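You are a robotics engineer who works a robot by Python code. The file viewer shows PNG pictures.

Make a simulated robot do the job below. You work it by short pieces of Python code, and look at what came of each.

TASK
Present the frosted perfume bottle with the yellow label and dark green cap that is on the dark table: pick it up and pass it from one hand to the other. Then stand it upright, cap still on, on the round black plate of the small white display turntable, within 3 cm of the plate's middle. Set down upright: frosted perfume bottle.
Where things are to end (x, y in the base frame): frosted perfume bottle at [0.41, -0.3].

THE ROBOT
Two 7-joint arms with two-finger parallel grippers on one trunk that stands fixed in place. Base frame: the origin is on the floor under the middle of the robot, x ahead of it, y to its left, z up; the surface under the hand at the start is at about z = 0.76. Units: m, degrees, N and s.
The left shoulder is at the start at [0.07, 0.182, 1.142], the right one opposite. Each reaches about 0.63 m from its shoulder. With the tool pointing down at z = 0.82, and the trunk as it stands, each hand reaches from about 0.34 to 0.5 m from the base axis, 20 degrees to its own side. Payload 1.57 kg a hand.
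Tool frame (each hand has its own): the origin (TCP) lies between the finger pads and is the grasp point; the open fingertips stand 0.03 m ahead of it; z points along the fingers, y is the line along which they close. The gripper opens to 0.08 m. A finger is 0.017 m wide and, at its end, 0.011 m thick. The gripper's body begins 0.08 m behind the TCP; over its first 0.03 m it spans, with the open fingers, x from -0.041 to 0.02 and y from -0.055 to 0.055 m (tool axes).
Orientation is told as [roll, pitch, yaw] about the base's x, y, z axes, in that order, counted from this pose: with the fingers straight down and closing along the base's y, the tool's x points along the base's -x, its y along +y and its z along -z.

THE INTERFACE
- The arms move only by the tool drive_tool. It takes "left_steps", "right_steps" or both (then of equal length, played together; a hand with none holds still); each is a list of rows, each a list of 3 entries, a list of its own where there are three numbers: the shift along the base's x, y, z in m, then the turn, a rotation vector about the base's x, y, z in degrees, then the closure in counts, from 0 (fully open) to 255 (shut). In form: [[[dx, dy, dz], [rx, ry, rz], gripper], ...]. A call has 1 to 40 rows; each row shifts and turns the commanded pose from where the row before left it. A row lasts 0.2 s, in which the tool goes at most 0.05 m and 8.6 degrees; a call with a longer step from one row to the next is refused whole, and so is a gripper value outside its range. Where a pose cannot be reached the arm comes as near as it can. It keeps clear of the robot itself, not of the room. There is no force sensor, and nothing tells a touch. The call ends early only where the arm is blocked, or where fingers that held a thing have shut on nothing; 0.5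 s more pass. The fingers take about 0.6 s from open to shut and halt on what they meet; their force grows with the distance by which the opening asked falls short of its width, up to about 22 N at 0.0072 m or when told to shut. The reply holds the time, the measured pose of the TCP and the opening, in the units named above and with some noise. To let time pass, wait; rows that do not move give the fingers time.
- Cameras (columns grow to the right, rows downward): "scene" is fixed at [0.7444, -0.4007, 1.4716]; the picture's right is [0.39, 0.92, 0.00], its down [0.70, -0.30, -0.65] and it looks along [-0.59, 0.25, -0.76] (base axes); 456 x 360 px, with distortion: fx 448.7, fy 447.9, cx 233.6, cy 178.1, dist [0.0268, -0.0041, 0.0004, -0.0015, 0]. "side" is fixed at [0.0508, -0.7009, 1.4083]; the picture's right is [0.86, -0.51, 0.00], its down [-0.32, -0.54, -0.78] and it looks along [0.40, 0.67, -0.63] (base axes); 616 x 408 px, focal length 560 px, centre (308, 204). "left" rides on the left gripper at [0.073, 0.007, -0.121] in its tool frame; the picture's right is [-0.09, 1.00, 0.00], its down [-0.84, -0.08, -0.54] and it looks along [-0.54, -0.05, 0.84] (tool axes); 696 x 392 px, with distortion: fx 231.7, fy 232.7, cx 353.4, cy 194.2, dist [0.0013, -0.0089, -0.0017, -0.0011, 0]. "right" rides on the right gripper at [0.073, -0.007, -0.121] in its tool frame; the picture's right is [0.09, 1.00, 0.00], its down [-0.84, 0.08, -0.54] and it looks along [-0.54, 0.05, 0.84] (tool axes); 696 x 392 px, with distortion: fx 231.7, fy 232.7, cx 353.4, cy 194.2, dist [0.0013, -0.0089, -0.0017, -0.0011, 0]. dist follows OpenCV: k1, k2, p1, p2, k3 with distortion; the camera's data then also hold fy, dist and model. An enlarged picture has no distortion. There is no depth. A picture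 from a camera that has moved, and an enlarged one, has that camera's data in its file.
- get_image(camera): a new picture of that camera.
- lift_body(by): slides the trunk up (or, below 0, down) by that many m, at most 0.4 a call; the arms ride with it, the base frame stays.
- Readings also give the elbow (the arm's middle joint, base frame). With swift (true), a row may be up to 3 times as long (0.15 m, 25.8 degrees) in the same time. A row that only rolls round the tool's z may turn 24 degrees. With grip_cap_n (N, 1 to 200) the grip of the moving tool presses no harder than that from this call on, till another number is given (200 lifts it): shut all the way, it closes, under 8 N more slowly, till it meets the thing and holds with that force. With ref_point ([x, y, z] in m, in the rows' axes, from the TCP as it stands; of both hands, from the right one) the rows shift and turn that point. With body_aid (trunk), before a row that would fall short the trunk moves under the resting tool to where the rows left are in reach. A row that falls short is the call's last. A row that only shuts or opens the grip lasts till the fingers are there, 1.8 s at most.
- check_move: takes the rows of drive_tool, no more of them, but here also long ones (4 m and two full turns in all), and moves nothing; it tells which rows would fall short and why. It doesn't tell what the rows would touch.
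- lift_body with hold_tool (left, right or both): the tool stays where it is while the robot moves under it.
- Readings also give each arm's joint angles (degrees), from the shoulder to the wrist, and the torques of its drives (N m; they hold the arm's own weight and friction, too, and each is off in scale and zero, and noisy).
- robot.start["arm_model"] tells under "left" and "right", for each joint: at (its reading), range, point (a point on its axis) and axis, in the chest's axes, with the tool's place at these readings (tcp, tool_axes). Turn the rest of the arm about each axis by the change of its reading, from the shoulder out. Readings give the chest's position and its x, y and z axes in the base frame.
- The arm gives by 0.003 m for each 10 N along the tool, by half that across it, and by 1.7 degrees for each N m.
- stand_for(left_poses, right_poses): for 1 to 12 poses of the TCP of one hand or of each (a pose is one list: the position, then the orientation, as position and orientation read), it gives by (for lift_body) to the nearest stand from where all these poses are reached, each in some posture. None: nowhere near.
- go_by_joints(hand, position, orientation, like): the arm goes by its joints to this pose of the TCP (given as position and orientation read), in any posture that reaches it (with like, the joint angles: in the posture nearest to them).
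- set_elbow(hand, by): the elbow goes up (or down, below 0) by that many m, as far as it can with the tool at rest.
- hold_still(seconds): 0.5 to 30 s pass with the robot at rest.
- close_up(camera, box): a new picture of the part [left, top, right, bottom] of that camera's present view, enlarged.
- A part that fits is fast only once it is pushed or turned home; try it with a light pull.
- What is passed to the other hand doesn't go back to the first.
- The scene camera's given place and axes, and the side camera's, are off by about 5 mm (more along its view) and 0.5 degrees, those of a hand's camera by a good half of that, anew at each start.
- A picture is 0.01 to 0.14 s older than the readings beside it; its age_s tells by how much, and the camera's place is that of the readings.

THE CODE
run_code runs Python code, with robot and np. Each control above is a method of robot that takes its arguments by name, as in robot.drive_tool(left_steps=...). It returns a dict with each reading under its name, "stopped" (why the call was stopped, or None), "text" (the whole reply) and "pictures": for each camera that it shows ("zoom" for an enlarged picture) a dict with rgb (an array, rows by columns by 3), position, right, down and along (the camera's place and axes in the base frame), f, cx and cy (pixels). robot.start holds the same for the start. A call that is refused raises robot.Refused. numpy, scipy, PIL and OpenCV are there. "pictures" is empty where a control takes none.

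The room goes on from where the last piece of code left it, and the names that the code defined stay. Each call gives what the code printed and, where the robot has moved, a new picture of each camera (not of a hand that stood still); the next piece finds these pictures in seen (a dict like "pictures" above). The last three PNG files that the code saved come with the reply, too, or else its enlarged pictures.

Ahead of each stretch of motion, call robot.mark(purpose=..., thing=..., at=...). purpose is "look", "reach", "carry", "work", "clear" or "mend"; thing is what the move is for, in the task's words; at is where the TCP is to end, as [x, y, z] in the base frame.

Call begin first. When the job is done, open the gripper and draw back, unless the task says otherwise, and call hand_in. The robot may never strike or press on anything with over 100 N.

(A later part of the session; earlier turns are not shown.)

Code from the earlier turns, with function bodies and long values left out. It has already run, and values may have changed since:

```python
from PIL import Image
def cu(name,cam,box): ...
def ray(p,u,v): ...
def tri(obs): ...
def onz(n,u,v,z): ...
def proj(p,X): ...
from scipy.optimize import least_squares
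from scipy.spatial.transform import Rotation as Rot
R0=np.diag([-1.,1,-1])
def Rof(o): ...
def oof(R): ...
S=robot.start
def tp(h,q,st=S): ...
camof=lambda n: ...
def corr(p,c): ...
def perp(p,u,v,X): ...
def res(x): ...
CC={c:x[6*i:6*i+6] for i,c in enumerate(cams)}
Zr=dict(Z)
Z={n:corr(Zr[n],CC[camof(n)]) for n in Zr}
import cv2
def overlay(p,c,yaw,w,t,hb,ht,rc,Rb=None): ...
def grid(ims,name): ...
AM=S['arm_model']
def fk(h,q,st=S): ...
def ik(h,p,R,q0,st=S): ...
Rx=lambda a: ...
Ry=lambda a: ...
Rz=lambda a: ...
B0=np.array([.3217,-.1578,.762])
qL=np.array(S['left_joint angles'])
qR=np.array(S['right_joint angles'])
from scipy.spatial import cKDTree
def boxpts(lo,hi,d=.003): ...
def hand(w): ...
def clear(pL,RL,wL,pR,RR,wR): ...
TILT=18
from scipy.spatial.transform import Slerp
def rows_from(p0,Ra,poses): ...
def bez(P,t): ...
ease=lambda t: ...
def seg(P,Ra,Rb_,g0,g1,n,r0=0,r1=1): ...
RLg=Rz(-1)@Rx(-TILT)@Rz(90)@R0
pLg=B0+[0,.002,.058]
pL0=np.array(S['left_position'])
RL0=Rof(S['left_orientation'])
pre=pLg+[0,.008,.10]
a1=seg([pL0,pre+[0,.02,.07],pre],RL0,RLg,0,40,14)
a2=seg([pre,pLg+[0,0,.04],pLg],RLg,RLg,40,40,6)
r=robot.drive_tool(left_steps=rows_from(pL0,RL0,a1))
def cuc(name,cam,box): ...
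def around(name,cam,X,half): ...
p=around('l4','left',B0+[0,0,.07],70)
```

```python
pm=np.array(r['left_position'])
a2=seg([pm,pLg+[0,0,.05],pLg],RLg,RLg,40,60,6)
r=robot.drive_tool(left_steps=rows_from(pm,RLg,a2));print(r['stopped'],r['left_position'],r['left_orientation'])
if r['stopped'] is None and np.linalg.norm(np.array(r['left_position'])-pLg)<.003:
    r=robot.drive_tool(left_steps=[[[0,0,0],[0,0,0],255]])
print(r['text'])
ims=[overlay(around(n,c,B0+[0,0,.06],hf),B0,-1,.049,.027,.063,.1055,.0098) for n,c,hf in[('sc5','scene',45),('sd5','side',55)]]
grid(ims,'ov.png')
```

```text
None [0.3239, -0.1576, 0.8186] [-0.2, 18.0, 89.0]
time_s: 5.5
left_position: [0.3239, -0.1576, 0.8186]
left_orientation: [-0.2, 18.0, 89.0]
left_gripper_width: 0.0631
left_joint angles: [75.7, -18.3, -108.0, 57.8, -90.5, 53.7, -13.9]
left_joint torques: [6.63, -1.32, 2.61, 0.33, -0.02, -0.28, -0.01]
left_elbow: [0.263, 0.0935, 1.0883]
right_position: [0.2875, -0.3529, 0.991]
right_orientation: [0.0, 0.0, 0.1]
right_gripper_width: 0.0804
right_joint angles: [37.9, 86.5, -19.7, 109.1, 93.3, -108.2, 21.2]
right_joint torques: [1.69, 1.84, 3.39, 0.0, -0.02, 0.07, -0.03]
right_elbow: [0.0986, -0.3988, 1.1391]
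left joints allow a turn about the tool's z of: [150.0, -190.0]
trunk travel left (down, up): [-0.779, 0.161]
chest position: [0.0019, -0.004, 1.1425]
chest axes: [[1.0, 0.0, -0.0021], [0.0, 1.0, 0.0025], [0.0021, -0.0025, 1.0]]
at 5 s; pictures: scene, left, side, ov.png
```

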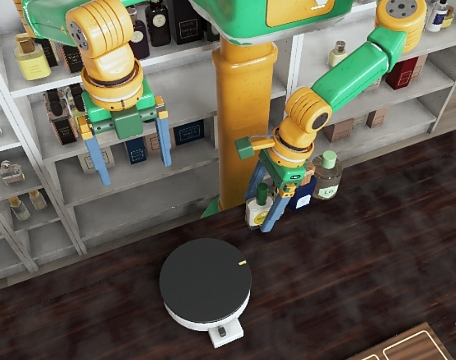

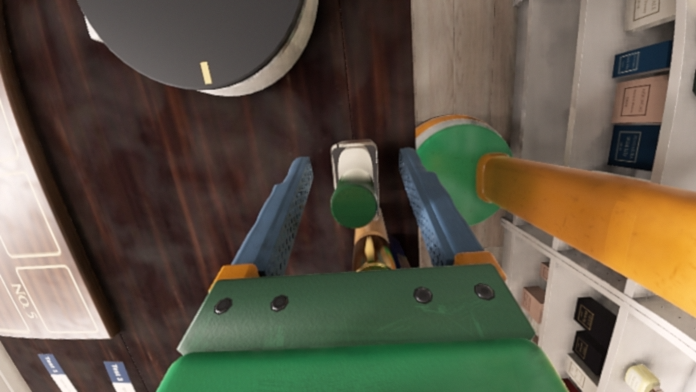

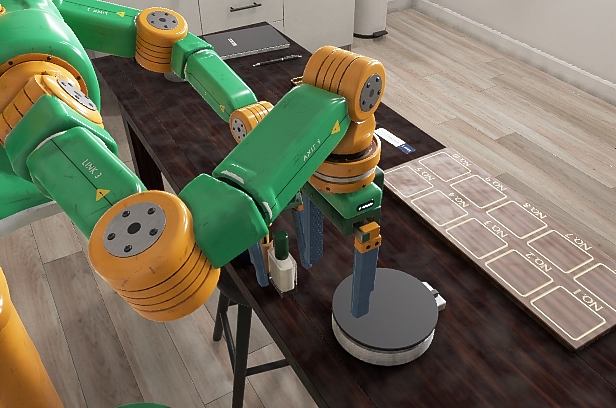

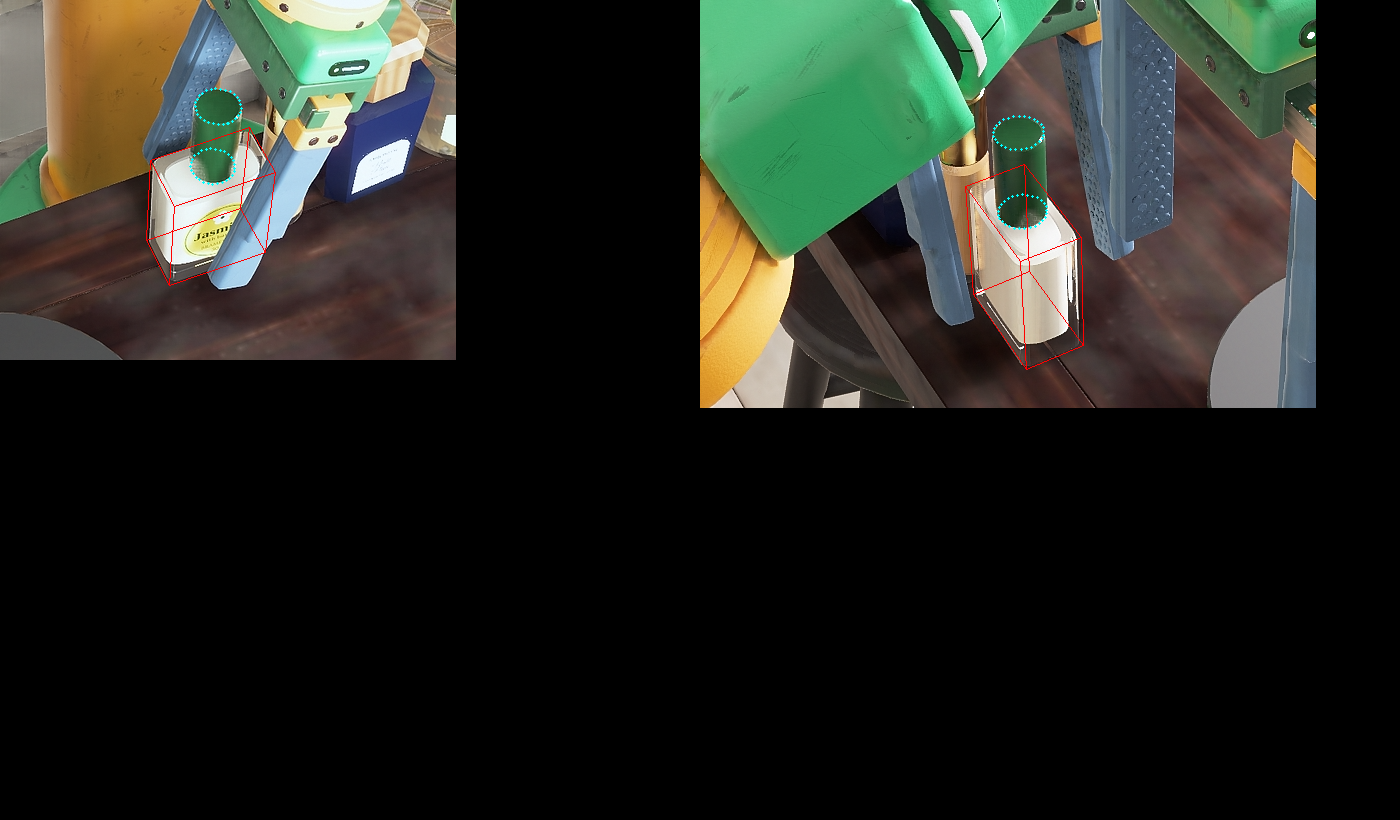

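```python
r=robot.drive_tool(left_steps=[[[0,0,0],[0,0,0],255]]);print(r['text'])
pLm=np.array(r['left_position']);RLm=Rof(r['left_orientation'])
B1=np.array([pLm[0],B0[1],B0[2]])
ims=[overlay(around(n,c,B0+[0,0,.06],hf),B1,-1,.049,.027,.063,.1055,.0098) for n,c,hf in[('sc5','scene',45),('sd5','side',55),('l5','left',70),('r5','right',45)]]
grid(ims,'ov.png')
```

```text
time_s: 6.2
left_position: [0.324, -0.1573, 0.8187]
left_orientation: [-0.1, 18.0, 89.1]
left_gripper_width: 0.0261
left_joint angles: [75.6, -18.4, -108.0, 57.5, -90.4, 53.9, -14.2]
left_joint torques: [5.39, -2.29, 2.51, 0.0, 0.11, -0.1, 0.0]
left_elbow: [0.263, 0.0935, 1.0883]
right_position: [0.2874, -0.3526, 0.9911]
right_orientation: [0.0, 0.0, 0.1]
right_gripper_width: 0.0804
right_joint angles: [37.9, 86.5, -19.7, 109.0, 93.4, -108.1, 21.1]
right_joint torques: [1.46, 2.52, 3.32, -0.05, -0.03, 0.09, -0.05]
right_elbow: [0.0986, -0.3988, 1.1391]
left joints allow a turn about the tool's z of: [150.0, -190.0]
trunk travel left (down, up): [-0.779, 0.161]
chest position: [0.0016, -0.0036, 1.1425]
chest axes: [[1.0, 0.0, -0.002], [0.0, 1.0, 0.0022], [0.002, -0.0022, 1.0]]
at 6 s; pictures: scene, left, side, ov.png
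```

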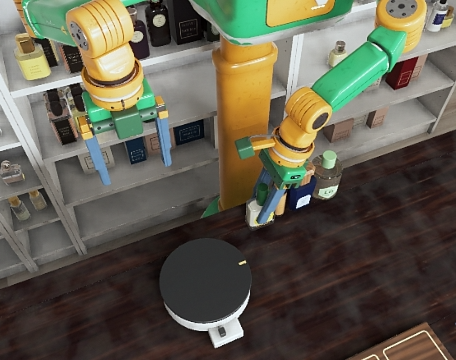

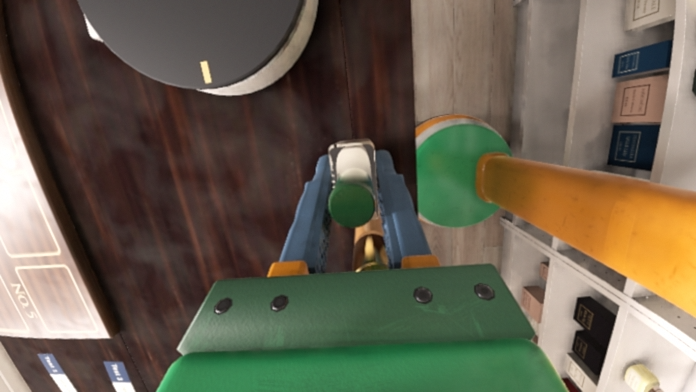

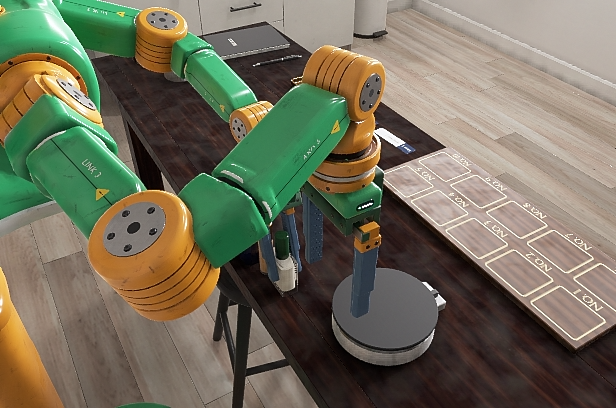

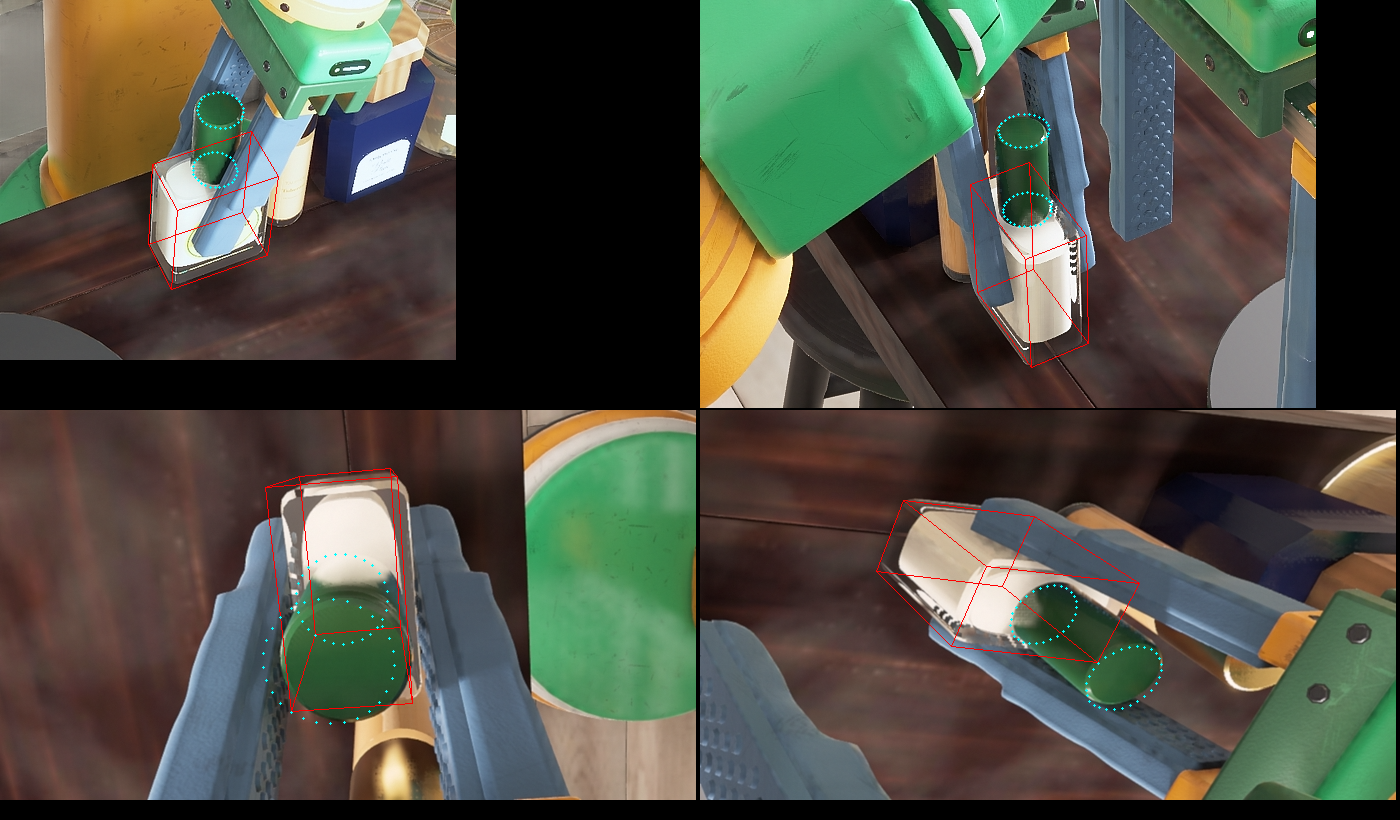

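```python
H=np.array([.425,-.08,.89]);AZ=38;DN=25
Rb0=Rz(-1);bl=RLm.T@(B1-pLm);Rbl=RLm.T@Rb0   # bottle in left tool frame
Rb=Rz(AZ);RLh=Rb@Rbl.T;pLh=H-RLh@bl
pR0=np.array(r['right_position']);RR0=Rof(r['right_orientation'])
RRh=Rb@Ry(DN-90)@R0;pRpre=H+Rb@[-.08,0,.034+.012]
Lp=seg([pLm,pLm+[0,-.003,.10],pLm+[.06,0,.135],pLh],RLm,RLh,255,255,14,r0=.3)
Lp+= [Lp[-1]]*5
Rp=[(pR0,RR0,0)]*4+seg([pR0,pR0+[.04,.08,-.03],pRpre+Rb@[-.04,-.03,.005],pRpre],RR0,RRh,0,0,15,r1=.92)
obst=np.vstack([boxpts((.28,-.128,.762),(.335,.03,.875),.005),boxpts((.33,-.375,.762),(.49,-.22,.803),.005)]);T=cKDTree(obst)
hp=np.vstack(list(hand(.08).values()));q=np.array(r['right_joint angles']);bp=boxpts((-.0135,-.0245,0),(.0135,.0245,.063))
for (a,A,_),(b,Bm,_) in zip(Lp,Rp):
    q,e=ik('right',b,Bm,q)
    print(a,b,min(clear(a,A,.026,b,Bm,.08).values()),round(T.query(hp@Bm.T+b)[0].min(),3),round(T.query((bp@Rbl.T+bl)@A.T+a)[0].min(),3),q.round(),round(e,1))
Ls=rows_from(pLm,RLm,Lp);Rs=rows_from(pR0,RR0,Rp)
print(robot.check_move(left_steps=Ls,right_steps=Rs)['text'])
```

```text
[ 0.3243 -0.1576  0.8312] [ 0.2874 -0.3526  0.9911] 0.072 0.162 0.006 [  38.   86.  -20.  108.   93. -109.   21.] 0.0
[ 0.3257 -0.1579  0.8465] [ 0.2874 -0.3526  0.9911] 0.069 0.162 0.006 [  38.   86.  -20.  108.   93. -109.   21.] 0.0
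[ 0.3286 -0.158   0.8633] [ 0.2874 -0.3526  0.9911] 0.068 0.162 0.006 [  38.   86.  -20.  108.   93. -109.   21.] 0.0
[ 0.3334 -0.1575  0.8802] [ 0.2874 -0.3526  0.9911] 0.069 0.162 0.005 [  38.   86.  -20.  108.   93. -109.   21.] 0.0
[ 0.3402 -0.156   0.8963] [ 0.2921 -0.343   0.9876] 0.061 0.157 0.004 [  36.   89.  -21.  111.   95. -102.   21.] 0.0
[ 0.3489 -0.1532  0.9107] [ 0.2979 -0.3304  0.9832] 0.054 0.151 0.003 [ 35.  92. -23. 115.  96. -94.  21.] 0.0
[ 0.3591 -0.1487  0.9228] [ 0.3044 -0.3153  0.9781] 0.043 0.143 0.007 [ 35.  96. -27. 120.  97. -84.  21.] 0.0
[ 0.3702 -0.1423  0.9324] [ 0.3113 -0.298   0.9727] 0.047 0.136 0.016 [ 36.  99. -31. 124.  97. -74.  22.] 0.0
[ 0.3817 -0.134   0.9395] [ 0.3183 -0.2791  0.9672] 0.063 0.118 0.027 [ 36. 101. -35. 129.  94. -64.  22.] 0.0
[ 0.3929 -0.1239  0.9441] [ 0.3252 -0.2593  0.9617] 0.071 0.099 0.038 [ 36. 102. -39. 134.  90. -55.  24.] 0.0
[ 0.4032 -0.1125  0.9466] [ 0.3317 -0.239   0.9566] 0.067 0.081 0.047 [ 35. 102. -44. 137.  82. -45.  27.] 0.0
[ 0.4121 -0.1006  0.9475] [ 0.3377 -0.2192  0.9519] 0.066 0.065 0.055 [ 34. 101. -48. 140.  71. -37.  31.] 0.0
[ 0.4193 -0.0892  0.9474] [ 0.3431 -0.2003  0.9478] 0.064 0.053 0.061 [ 34.  99. -54. 142.  57. -31.  38.] 0.0
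[ 0.4247 -0.0796  0.9467] [ 0.3479 -0.1829  0.9443] 0.061 0.047 0.066 [ 33.  96. -58. 142.  40. -25.  47.] 0.6
[ 0.4247 -0.0796  0.9467] [ 0.352  -0.1675  0.9415] 0.051 0.045 0.066 [ 32.  93. -63. 141.  21. -22.  58.] 0.0
[ 0.4247 -0.0796  0.9467] [ 0.3554 -0.1543  0.9393] 0.044 0.044 0.066 [ 30.  90. -65. 140.   1. -19.  71.] 0.0
[ 0.4247 -0.0796  0.9467] [ 0.3582 -0.1435  0.9377] 0.04 0.044 0.066 [ 25.  87. -64. 137. -18. -17.  84.] 0.0
[ 0.4247 -0.0796  0.9467] [ 0.3604 -0.1352  0.9367] 0.039 0.043 0.066 [ 26.  84. -65. 137. -17. -19.  81.] 0.0
[ 0.4247 -0.0796  0.9467] [ 0.362  -0.1293  0.936 ] 0.036 0.043 0.066 [ 28.  82. -66. 137. -14. -20.  78.] 0.0
every row is in reach
at 6 s; pictures: scene, side
```

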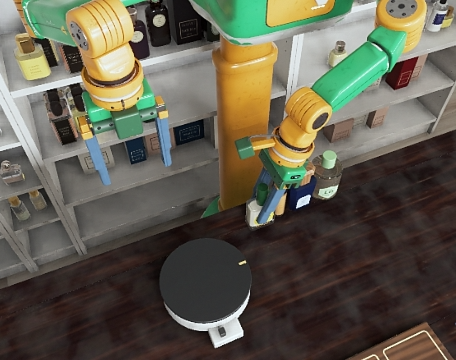

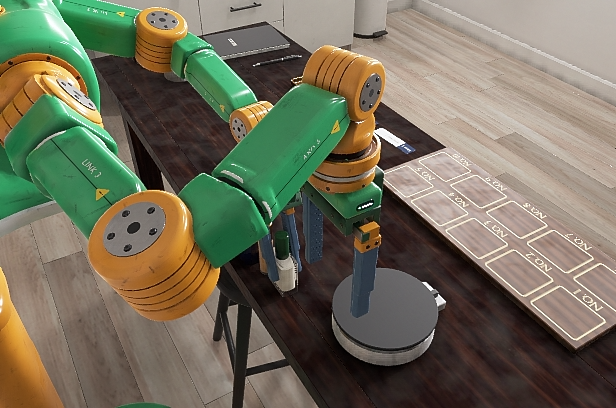

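```python
H=np.array([.432,-.075,.89]);pLh=H-RLh@bl;pRpre=H+Rb@[-.08,0,.034+.012]
Lp=seg([pLm,pLm+[.005,-.012,.10],pLm+[.075,0,.135],pLh],RLm,RLh,255,255,14,r0=.38)
Lp+= [Lp[-1]]*5
Rp=[(pR0,RR0,0)]*4+seg([pR0,pR0+[.05,.07,-.03],pRpre+Rb@[-.035,-.035,.005],pRpre],RR0,RRh,0,0,15,r1=.95)
print([round(float(T.query((bp@Rbl.T+bl)@A.T+a)[0].min()),3) for a,A,_ in Lp])
cl=[min(clear(a,A,.026,b,Bm,.08).values()) for (a,A,_),(b,Bm,_) in zip(Lp,Rp)];print(cl)
Ls=rows_from(pLm,RLm,Lp);Rs=rows_from(pR0,RR0,Rp)
t=robot.check_move(left_steps=Ls,right_steps=Rs)['text'];print(t)
if t.startswith('every row') and min(cl)>.03:
    robot.mark(purpose='carry',thing='frosted perfume bottle',at=pLh.tolist())
    r=robot.drive_tool(left_steps=Ls,right_steps=Rs);print(r['text'])
    pL=np.array(r['left_position']);RL=Rof(r['left_orientation']);Bn=pL+RL@bl;Rn=RL@Rbl
    ims=[overlay(around(n,c,Bn+[0,0,.05],hf),Bn,0,.049,.027,.063,.1055,.0098,Rn) for n,c,hf in[('sc6','scene',55),('sd6','side',55),('l6','left',70),('r6','right',85)]]
    grid(ims,'ov.png')
```

```text
[0.007, 0.008, 0.009, 0.009, 0.008, 0.009, 0.016, 0.026, 0.037, 0.048, 0.057, 0.064, 0.069, 0.073, 0.073, 0.073, 0.073, 0.073, 0.073]
[0.071, 0.067, 0.065, 0.065, 0.06, 0.053, 0.043, 0.047, 0.063, 0.075, 0.07, 0.067, 0.064, 0.06, 0.049, 0.042, 0.038, 0.038, 0.036]
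every row is in reach
time_s: 11.1
left_position: [0.4295, -0.0728, 0.9468]
left_orientation: [0.0, 17.7, 127.7]
left_gripper_width: 0.0261
left_joint angles: [96.8, -1.4, -99.2, 66.0, -84.5, 66.9, 15.2]
left_joint torques: [7.93, 0.0, 3.45, -0.61, -0.09, -0.31, -0.03]
left_elbow: [0.2877, 0.1543, 1.1665]
right_position: [0.3684, -0.1242, 0.9347]
right_orientation: [0.5, -65.1, 37.4]
right_gripper_width: 0.0804
right_joint angles: [16.7, 79.2, -52.9, 137.2, -4.4, -21.5, 67.1]
right_joint torques: [1.57, 1.47, 2.89, 1.71, -0.27, 0.34, -0.02]
right_elbow: [0.0986, -0.3909, 1.0893]
left joints allow a turn about the tool's z of: [180.0, -160.0]
right joints allow a turn about the tool's z of: [220.0, -280.0]
trunk travel left (down, up): [-0.779, 0.161]
chest position: [0.0021, -0.0013, 1.142]
chest axes: [[1.0, 0.0, -0.0027], [0.0, 1.0, 0.0015], [0.0027, -0.0015, 1.0]]
at 11 s; pictures: scene, right, left, side, ov.png
```

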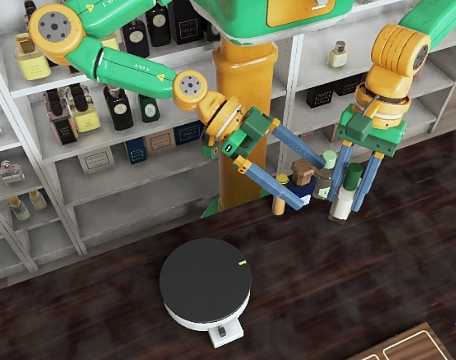

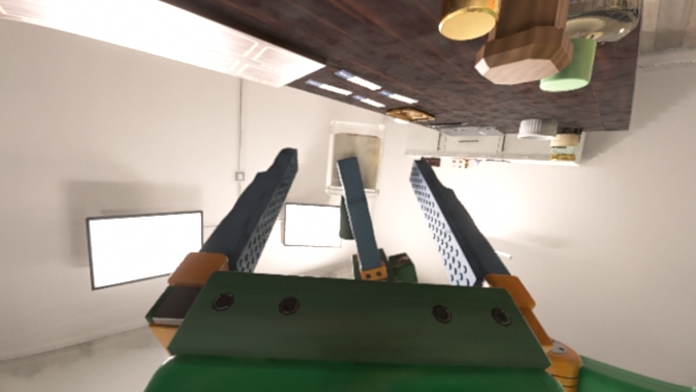

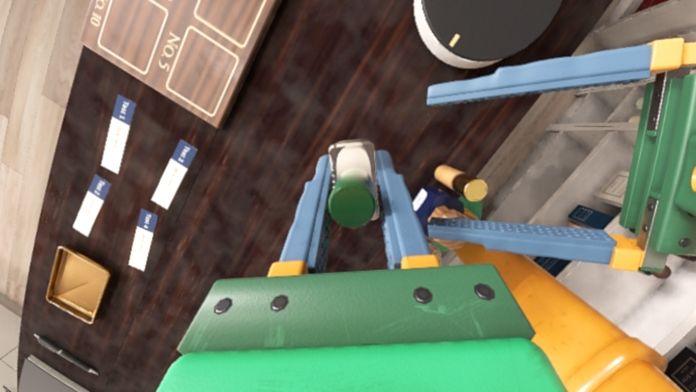

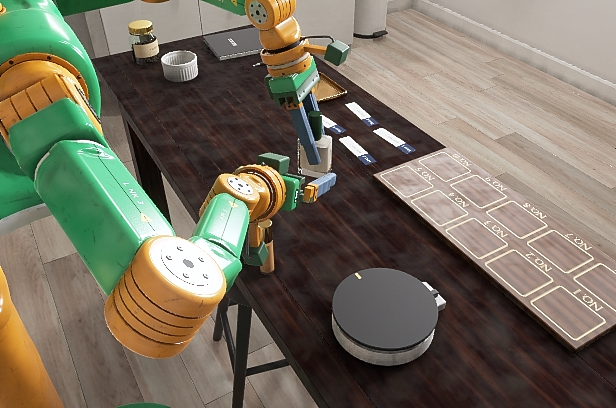

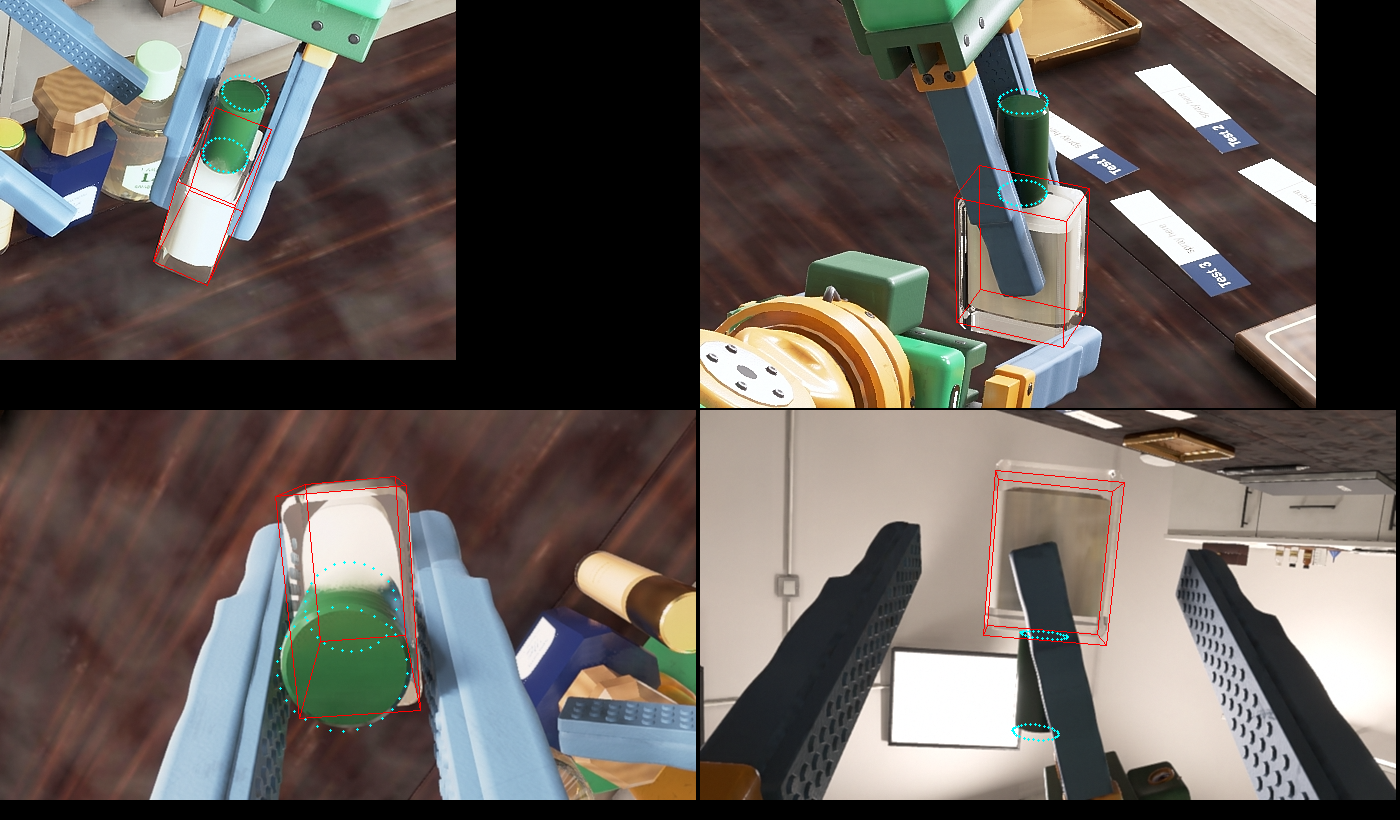

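```python
pR=np.array(r['right_position']);RR=Rof(r['right_orientation'])
print(Bn,Rot.from_matrix(Rn).as_euler('xyz',degrees=True))
pRg=Bn+Rn@[-.010,0,.033];RRg=Rn@Ry(DN-90)@R0
Rp=seg([pR,pRg],RR,RRg,0,0,5)
print([min(clear(pL,RL,.026,b,Bm,.08).values()) for b,Bm,_ in Rp])
robot.mark(purpose='reach',thing='frosted perfume bottle',at=pRg.tolist())
r=robot.drive_tool(right_steps=rows_from(pR,RR,Rp));print(r['text'])
pL=np.array(r['left_position']);RL=Rof(r['left_orientation']);Bn=pL+RL@bl;Rn=RL@Rbl
print('right TCP in bottle frame',Rn.T@(np.array(r['right_position'])-Bn))
ims=[overlay(around(n,c,Bn+[0,0,.05],hf),Bn,0,.049,.027,.063,.1055,.0098,Rn) for n,c,hf in[('sc6','scene',60),('sd6','side',60),('l6','left',90),('r6','right',100)]]
grid(ims,'ov.png')
```

```text
[ 0.4296 -0.073   0.8901] [ 0.2998  0.0958 37.5696]
[0.03, 0.025, 0.024, 0.024, 0.021]
time_s: 12.5
left_position: [0.4299, -0.0727, 0.9467]
left_orientation: [0.0, 17.7, 127.7]
left_gripper_width: 0.0261
left_joint angles: [96.9, -1.4, -99.2, 66.0, -84.6, 66.9, 15.3]
left_joint torques: [7.63, 0.12, 3.57, -0.59, -0.07, -0.3, -0.05]
left_elbow: [0.2877, 0.1543, 1.1665]
right_position: [0.4188, -0.079, 0.9243]
right_orientation: [0.2, -64.7, 37.5]
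right_gripper_width: 0.0804
right_joint angles: [34.6, 59.2, -63.3, 125.2, 12.2, -30.9, 49.4]
right_joint torques: [2.35, 1.1, 3.58, 2.28, -0.36, 0.41, -0.02]
right_elbow: [0.1532, -0.3569, 1.0425]
right joints allow a turn about the tool's z of: [210.0, -300.0]
trunk travel left (down, up): [-0.779, 0.161]
chest position: [0.0041, -0.0017, 1.1407]
chest axes: [[1.0, 0.0, -0.0033], [0.0, 1.0, 0.0011], [0.0033, -0.0011, 1.0]]
right TCP in bottle frame [-0.0126  0.0022  0.0343]
at 13 s; pictures: scene, right, side, ov.png
```

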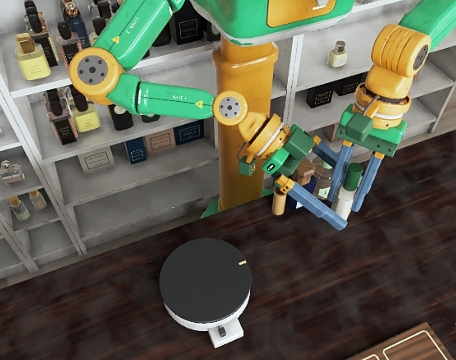

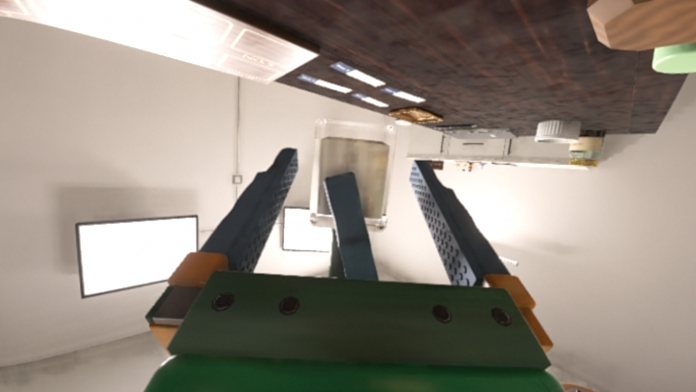

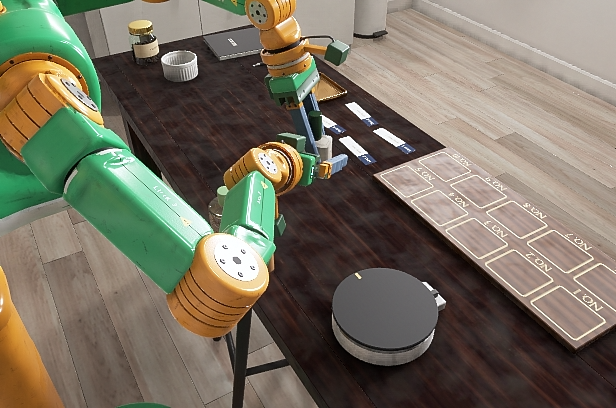

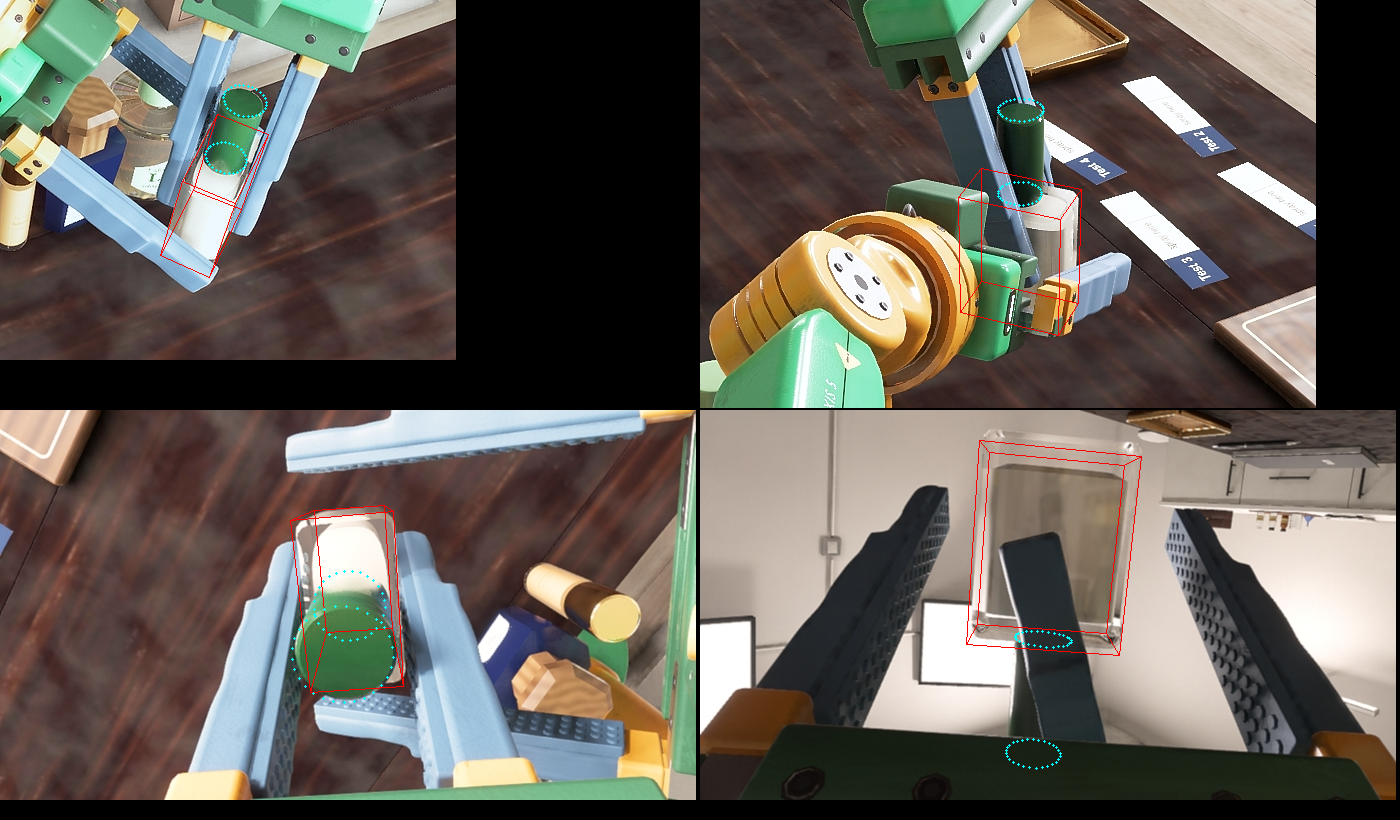

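```python
d=Rn@[.003,-.0027,-.002]
r=robot.drive_tool(right_steps=[[d.tolist(),[0,0,0],65],[[0,0,0],[0,0,0],255]]);print(r['text'])
pL=np.array(r['left_position']);RL=Rof(r['left_orientation']);Bn=pL+RL@bl;Rn=RL@Rbl
pR=np.array(r['right_position']);RR=Rof(r['right_orientation'])
print('right TCP in bottle frame',Rn.T@(pR-Bn))
ims=[overlay(around(n,c,Bn+[0,0,.05],hf),Bn,0,.049,.027,.063,.1055,.0098,Rn) for n,c,hf in[('sc6','scene',60),('sd6','side',60),('l6','left',90),('r6','right',100)]]
grid(ims,'ov.png')
```

```text
time_s: 13.7
left_position: [0.4303, -0.0727, 0.9469]
left_orientation: [-0.1, 17.7, 127.7]
left_gripper_width: 0.0261
left_joint angles: [96.8, -1.5, -99.3, 65.9, -84.6, 66.9, 15.3]
left_joint torques: [7.84, -1.07, 3.68, -0.27, 0.26, -0.12, 0.08]
left_elbow: [0.2855, 0.1532, 1.165]
right_position: [0.4244, -0.0797, 0.9229]
right_orientation: [0.5, -64.8, 37.4]
right_gripper_width: 0.0484
right_joint angles: [35.4, 58.6, -63.7, 123.6, 13.2, -29.8, 48.6]
right_joint torques: [2.37, 1.26, 3.72, 1.44, -0.33, 0.13, 0.01]
right_elbow: [0.1529, -0.354, 1.0409]
right joints allow a turn about the tool's z of: [210.0, -300.0]
trunk travel left (down, up): [-0.779, 0.161]
chest position: [0.0038, -0.0019, 1.1407]
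chest axes: [[1.0, 0.0, -0.0031], [0.0, 1.0, 0.0013], [0.0031, -0.0013, 1.0]]
right TCP in bottle frame [-0.009  -0.0016  0.0327]
at 14 s; pictures: scene, right, side, ov.png
```

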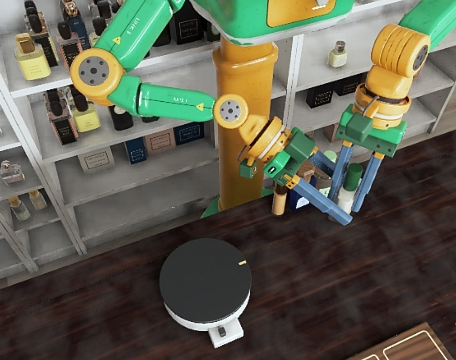

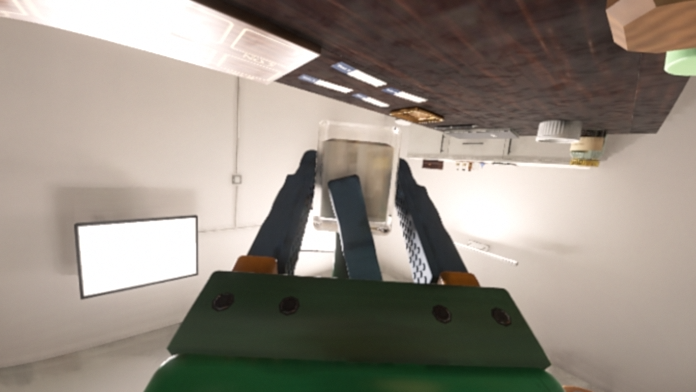

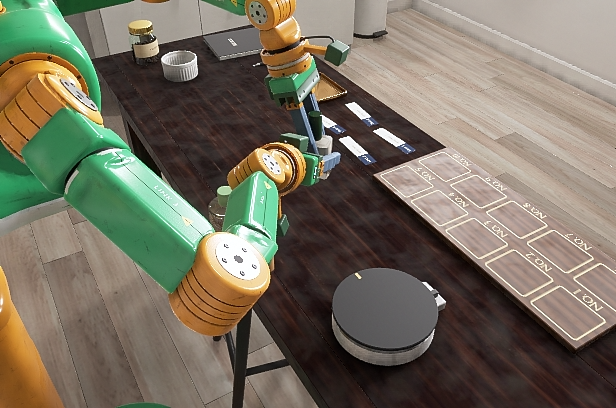

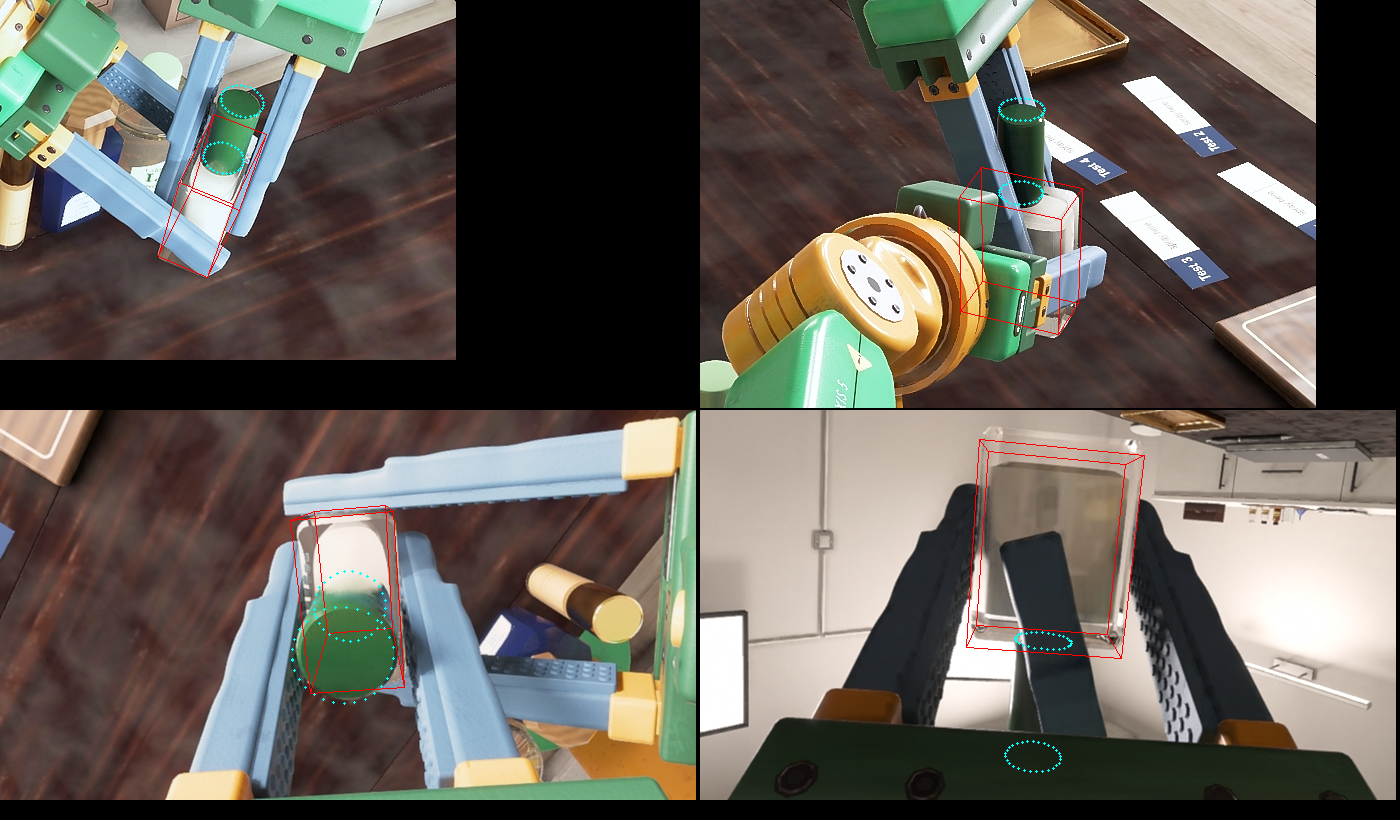

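```python
br=RR.T@(Bn-pR);br[1]=0;Rbr=RR.T@Rn
up=-RL[:,2];pLe=pL+.11*up+np.array([-.06,.08,0])
Lp=[(pL,RL,100)]+seg([pL,pL+.07*up,pL+.12*up,pLe],RL,RL,100,100,8)
Lp=[(a,A,g if i<6 else 0) for i,(a,A,g) in enumerate(Lp)]
print([min(clear(a,A,.05 if g else .08,pR,RR,.048).values()) for a,A,g in Lp])
Ls=rows_from(pL,RL,Lp);t=robot.check_move(left_steps=Ls)['text'];print(t)
if t.startswith('every row'):
    robot.mark(purpose='clear',thing='frosted perfume bottle',at=pLe.tolist())
    r=robot.drive_tool(left_steps=Ls);print(r['text'])
    pR=np.array(r['right_position']);RR=Rof(r['right_orientation']);Bn=pR+RR@br;Rn=RR@Rbr
    ims=[overlay(around(n,c,Bn+[0,0,.05],hf),Bn,0,.049,.027,.063,.1055,.0098,Rn) for n,c,hf in[('sc7','scene',50),('sd7','side',50),('l7','left',50),('r7','right',100)]]
    grid(ims,'ov.png')
```

```text
[0.009, 0.012, 0.012, 0.026, 0.028, 0.033, 0.036, 0.054, 0.072]
every row is in reach
time_s: 16.4
left_position: [0.3488, 0.0328, 1.0522]
left_orientation: [-0.1, 18.0, 128.0]
left_gripper_width: 0.0799
left_joint angles: [115.7, 31.9, -90.5, 110.1, -73.4, 78.6, 27.7]
left_joint torques: [5.61, -0.68, 3.14, -1.55, -0.04, -0.11, -0.04]
left_elbow: [0.2498, 0.2779, 1.226]
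right_position: [0.4249, -0.0797, 0.9225]
right_orientation: [0.7, -64.7, 37.1]
right_gripper_width: 0.0483
right_joint angles: [35.4, 58.5, -63.8, 123.2, 13.2, -29.5, 48.6]
right_joint torques: [2.97, 0.61, 4.15, 2.54, -0.4, 0.62, -0.02]
right_elbow: [0.1529, -0.354, 1.0409]
left joints allow a turn about the tool's z of: [200.0, -180.0]
trunk travel left (down, up): [-0.779, 0.161]
chest position: [0.0038, -0.0003, 1.1418]
chest axes: [[1.0, 0.0, -0.0029], [0.0, 1.0, 0.0008], [0.0029, -0.0008, 1.0]]
at 16 s; pictures: scene, left, side, ov.png
```

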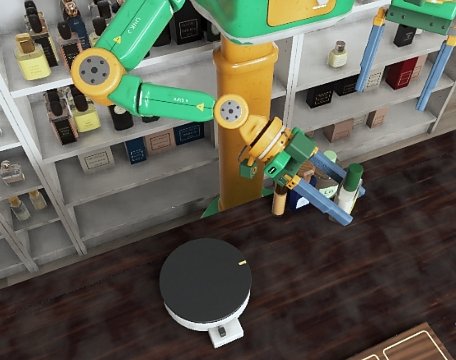

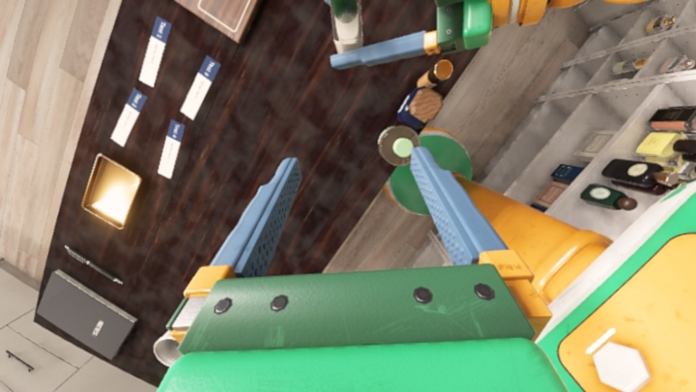

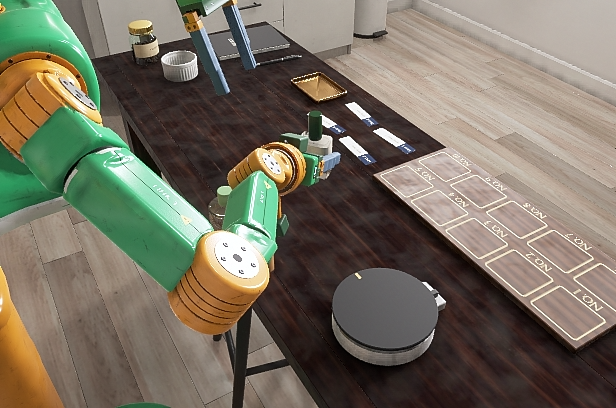

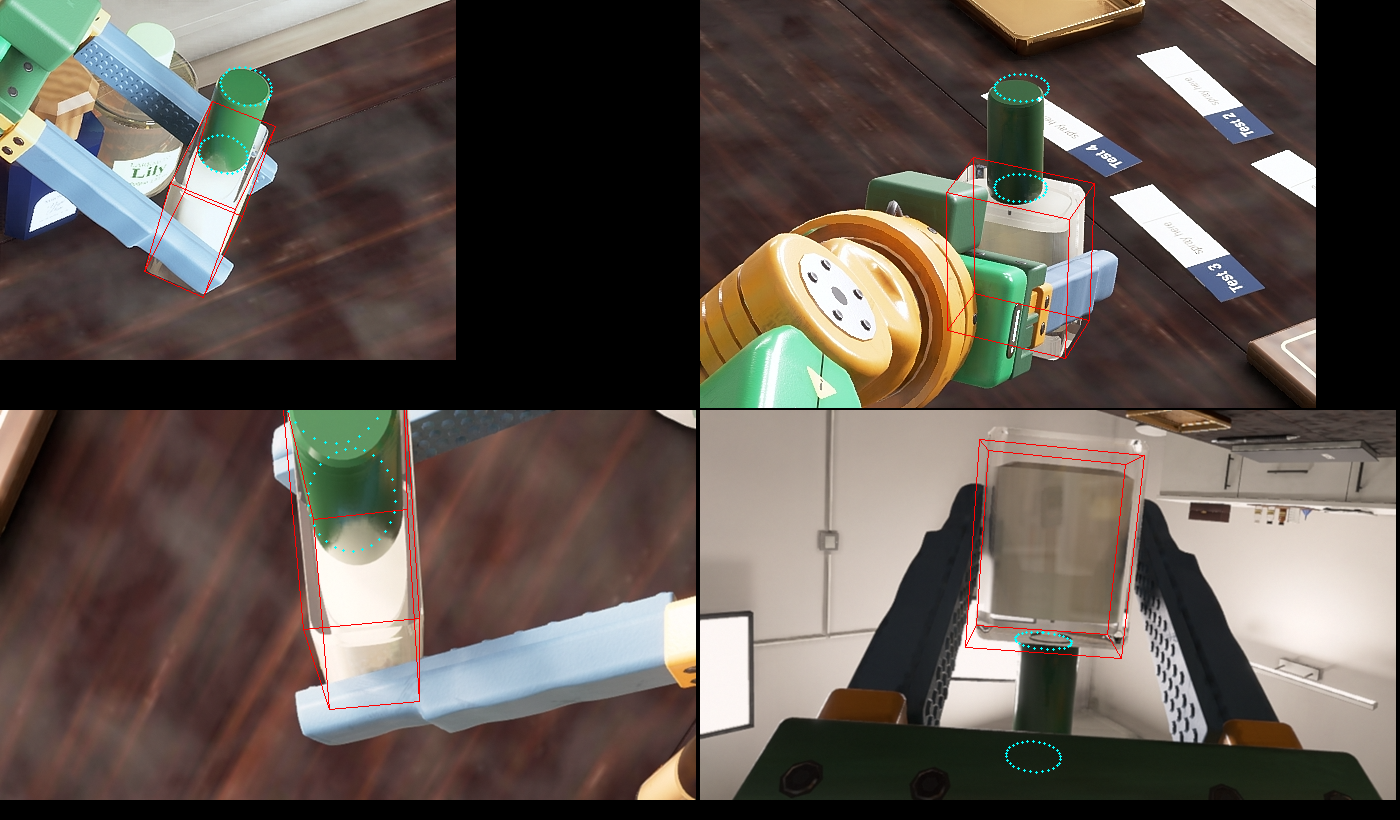

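```python
br=br+Rbr@[0,0,-.0025]
PL=np.array([.4096,-.299,.8022]);Rf=Rz(2);RRp=Rf@Rbr.T;pRp=PL-RRp@br
hov=pRp+[0,0,.012]
Rp=seg([pR,pR+[0,-.10,.0],hov+[0,0,.08],hov],RR,RRp,255,255,14,r0=.1,r1=.9)
hp=np.vstack(list(hand(.048).values()))
print([round(float(T.query(hp@A.T+a)[0].min()),3) for a,A,_ in Rp],(hp@RRp.T+pRp)[:,2].min())
Rs=rows_from(pR,RR,Rp);t=robot.check_move(right_steps=Rs+[[[0,0,-.014],[0,0,0],255]])['text'];print(t)
def show(tag):
    global pR,RR,Bn,Rn
    pR=np.array(r['right_position']);RR=Rof(r['right_orientation']);Bn=pR+RR@br;Rn=RR@Rbr
    print('bottle base',Bn,Rot.from_matrix(Rn).as_euler('xyz',degrees=True))
    grid([overlay(around(n+tag,c,Bn+[0,0,.04],hf),Bn,0,.049,.027,.064,.106,.0098,Rn) for n,c,hf in[('sc','scene',60),('sd','side',65),('r','right',110)]],'ov.png')
if t.startswith('every row'):
    robot.mark(purpose='carry',thing='frosted perfume bottle',at=pRp.tolist())
    r=robot.drive_tool(right_steps=Rs);print(r['text']);show('8')
```

```text
[0.025, 0.041, 0.055, 0.065, 0.068, 0.069, 0.071, 0.072, 0.072, 0.07, 0.059, 0.047, 0.036, 0.026] 0.7825382284668545
every row is in reach
time_s: 19.9
left_position: [0.3484, 0.0325, 1.0521]
left_orientation: [-0.2, 18.0, 127.9]
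left_gripper_width: 0.0799
left_joint angles: [115.7, 31.8, -90.5, 109.9, -73.3, 78.8, 27.5]
left_joint torques: [5.9, -0.57, 3.39, -1.15, -0.16, -0.17, -0.02]
left_elbow: [0.2498, 0.2779, 1.226]
right_position: [0.4008, -0.2977, 0.848]
right_orientation: [-0.2, -64.8, 2.5]
right_gripper_width: 0.0483
right_joint angles: [-18.8, 69.6, -25.9, 111.1, -44.1, -28.5, 109.1]
right_joint torques: [1.63, 2.45, 3.73, 1.91, -0.48, -0.23, -0.03]
right_elbow: [0.0658, -0.3839, 1.0555]
right joints allow a turn about the tool's z of: [230.0, -300.0]
trunk travel left (down, up): [-0.779, 0.161]
chest position: [0.0034, -0.0012, 1.1426]
chest axes: [[1.0, 0.0, -0.0022], [0.0, 1.0, 0.0013], [0.0022, -0.0013, 1.0]]
bottle base [ 0.4098 -0.2974  0.8128] [ 0.002  -0.0001  2.0666]
at 20 s; pictures: scene, right, side, ov.png
```

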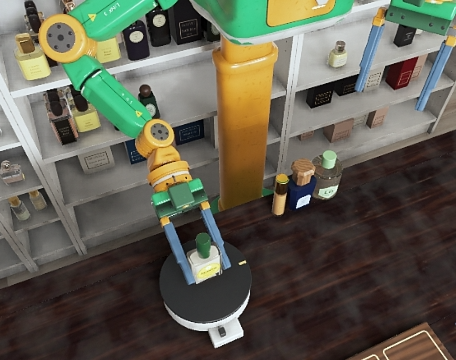

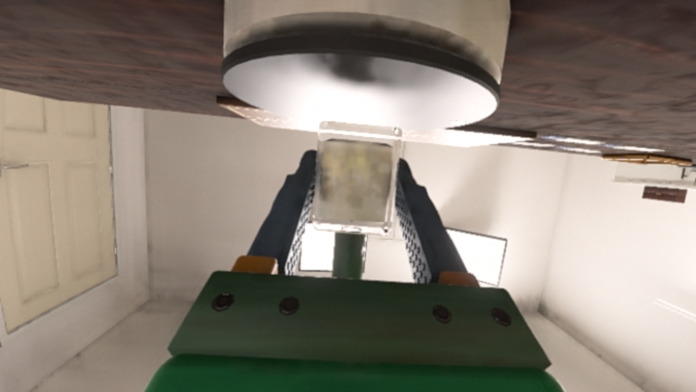

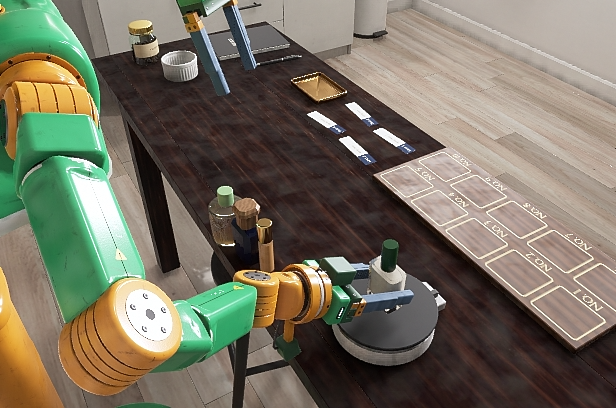

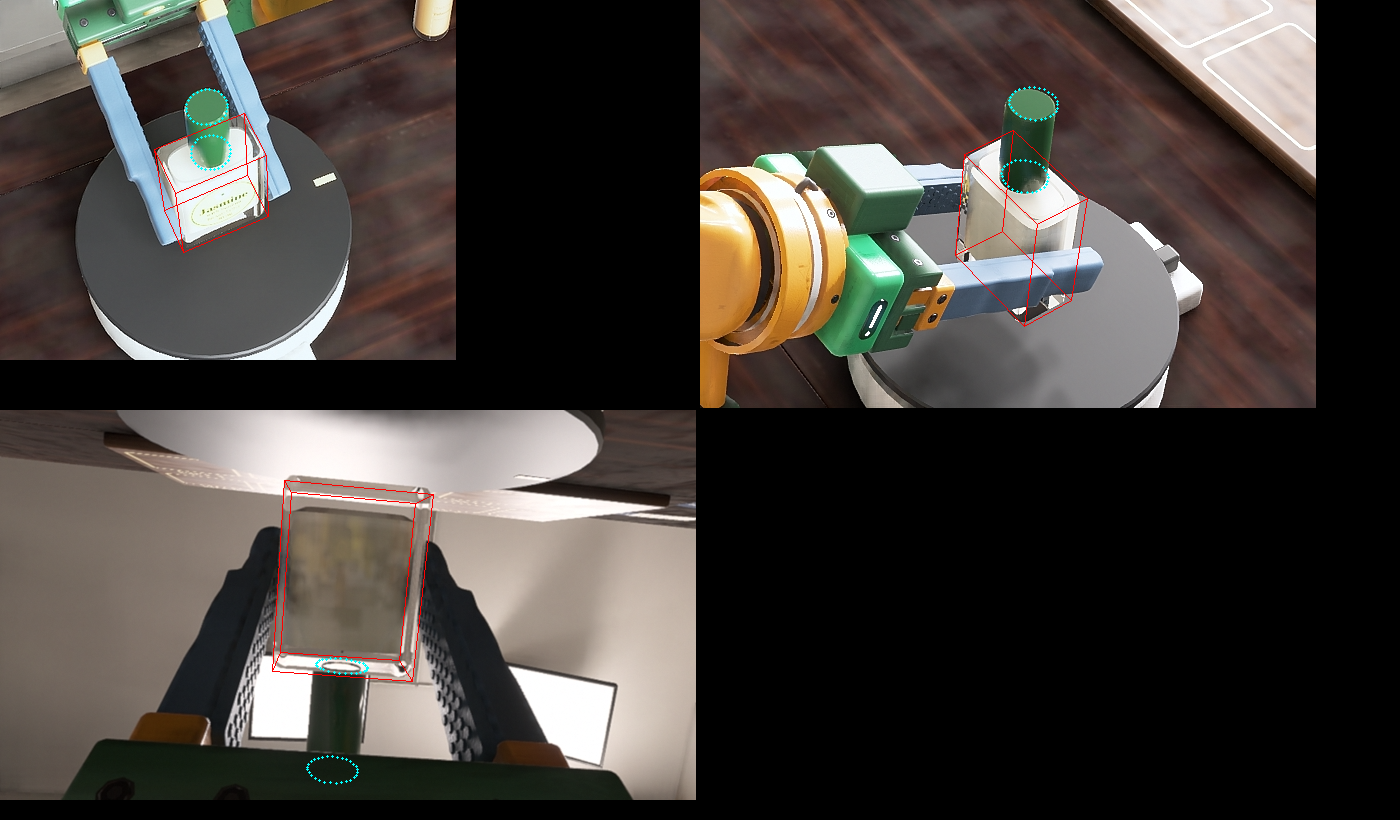

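```python
p=cuc('r9','right',[210,5,520,150]);im=cv2.resize(p['rgb'],None,fx=2,fy=2)
for z,col in[(.8022,(255,0,0)),(.7992,(0,255,0))]:
    for a in np.linspace(0,6.283,70):
        cv2.circle(im,tuple(int(round(2*v)) for v in proj(p,[PL[0]+.0745*np.cos(a),PL[1]+.0745*np.sin(a),z])),2,col,-1)
for y in np.linspace(-.0245,.0245,12): cv2.circle(im,tuple(int(round(2*v)) for v in proj(p,Bn+Rn@[-.0125,y,0])),2,(0,0,255),-1)
Image.fromarray(im).save('gap.png');print(p['position'])
```

```text
[ 0.2597 -0.3122  0.8336]
at 20 s; pictures: gap.png
```

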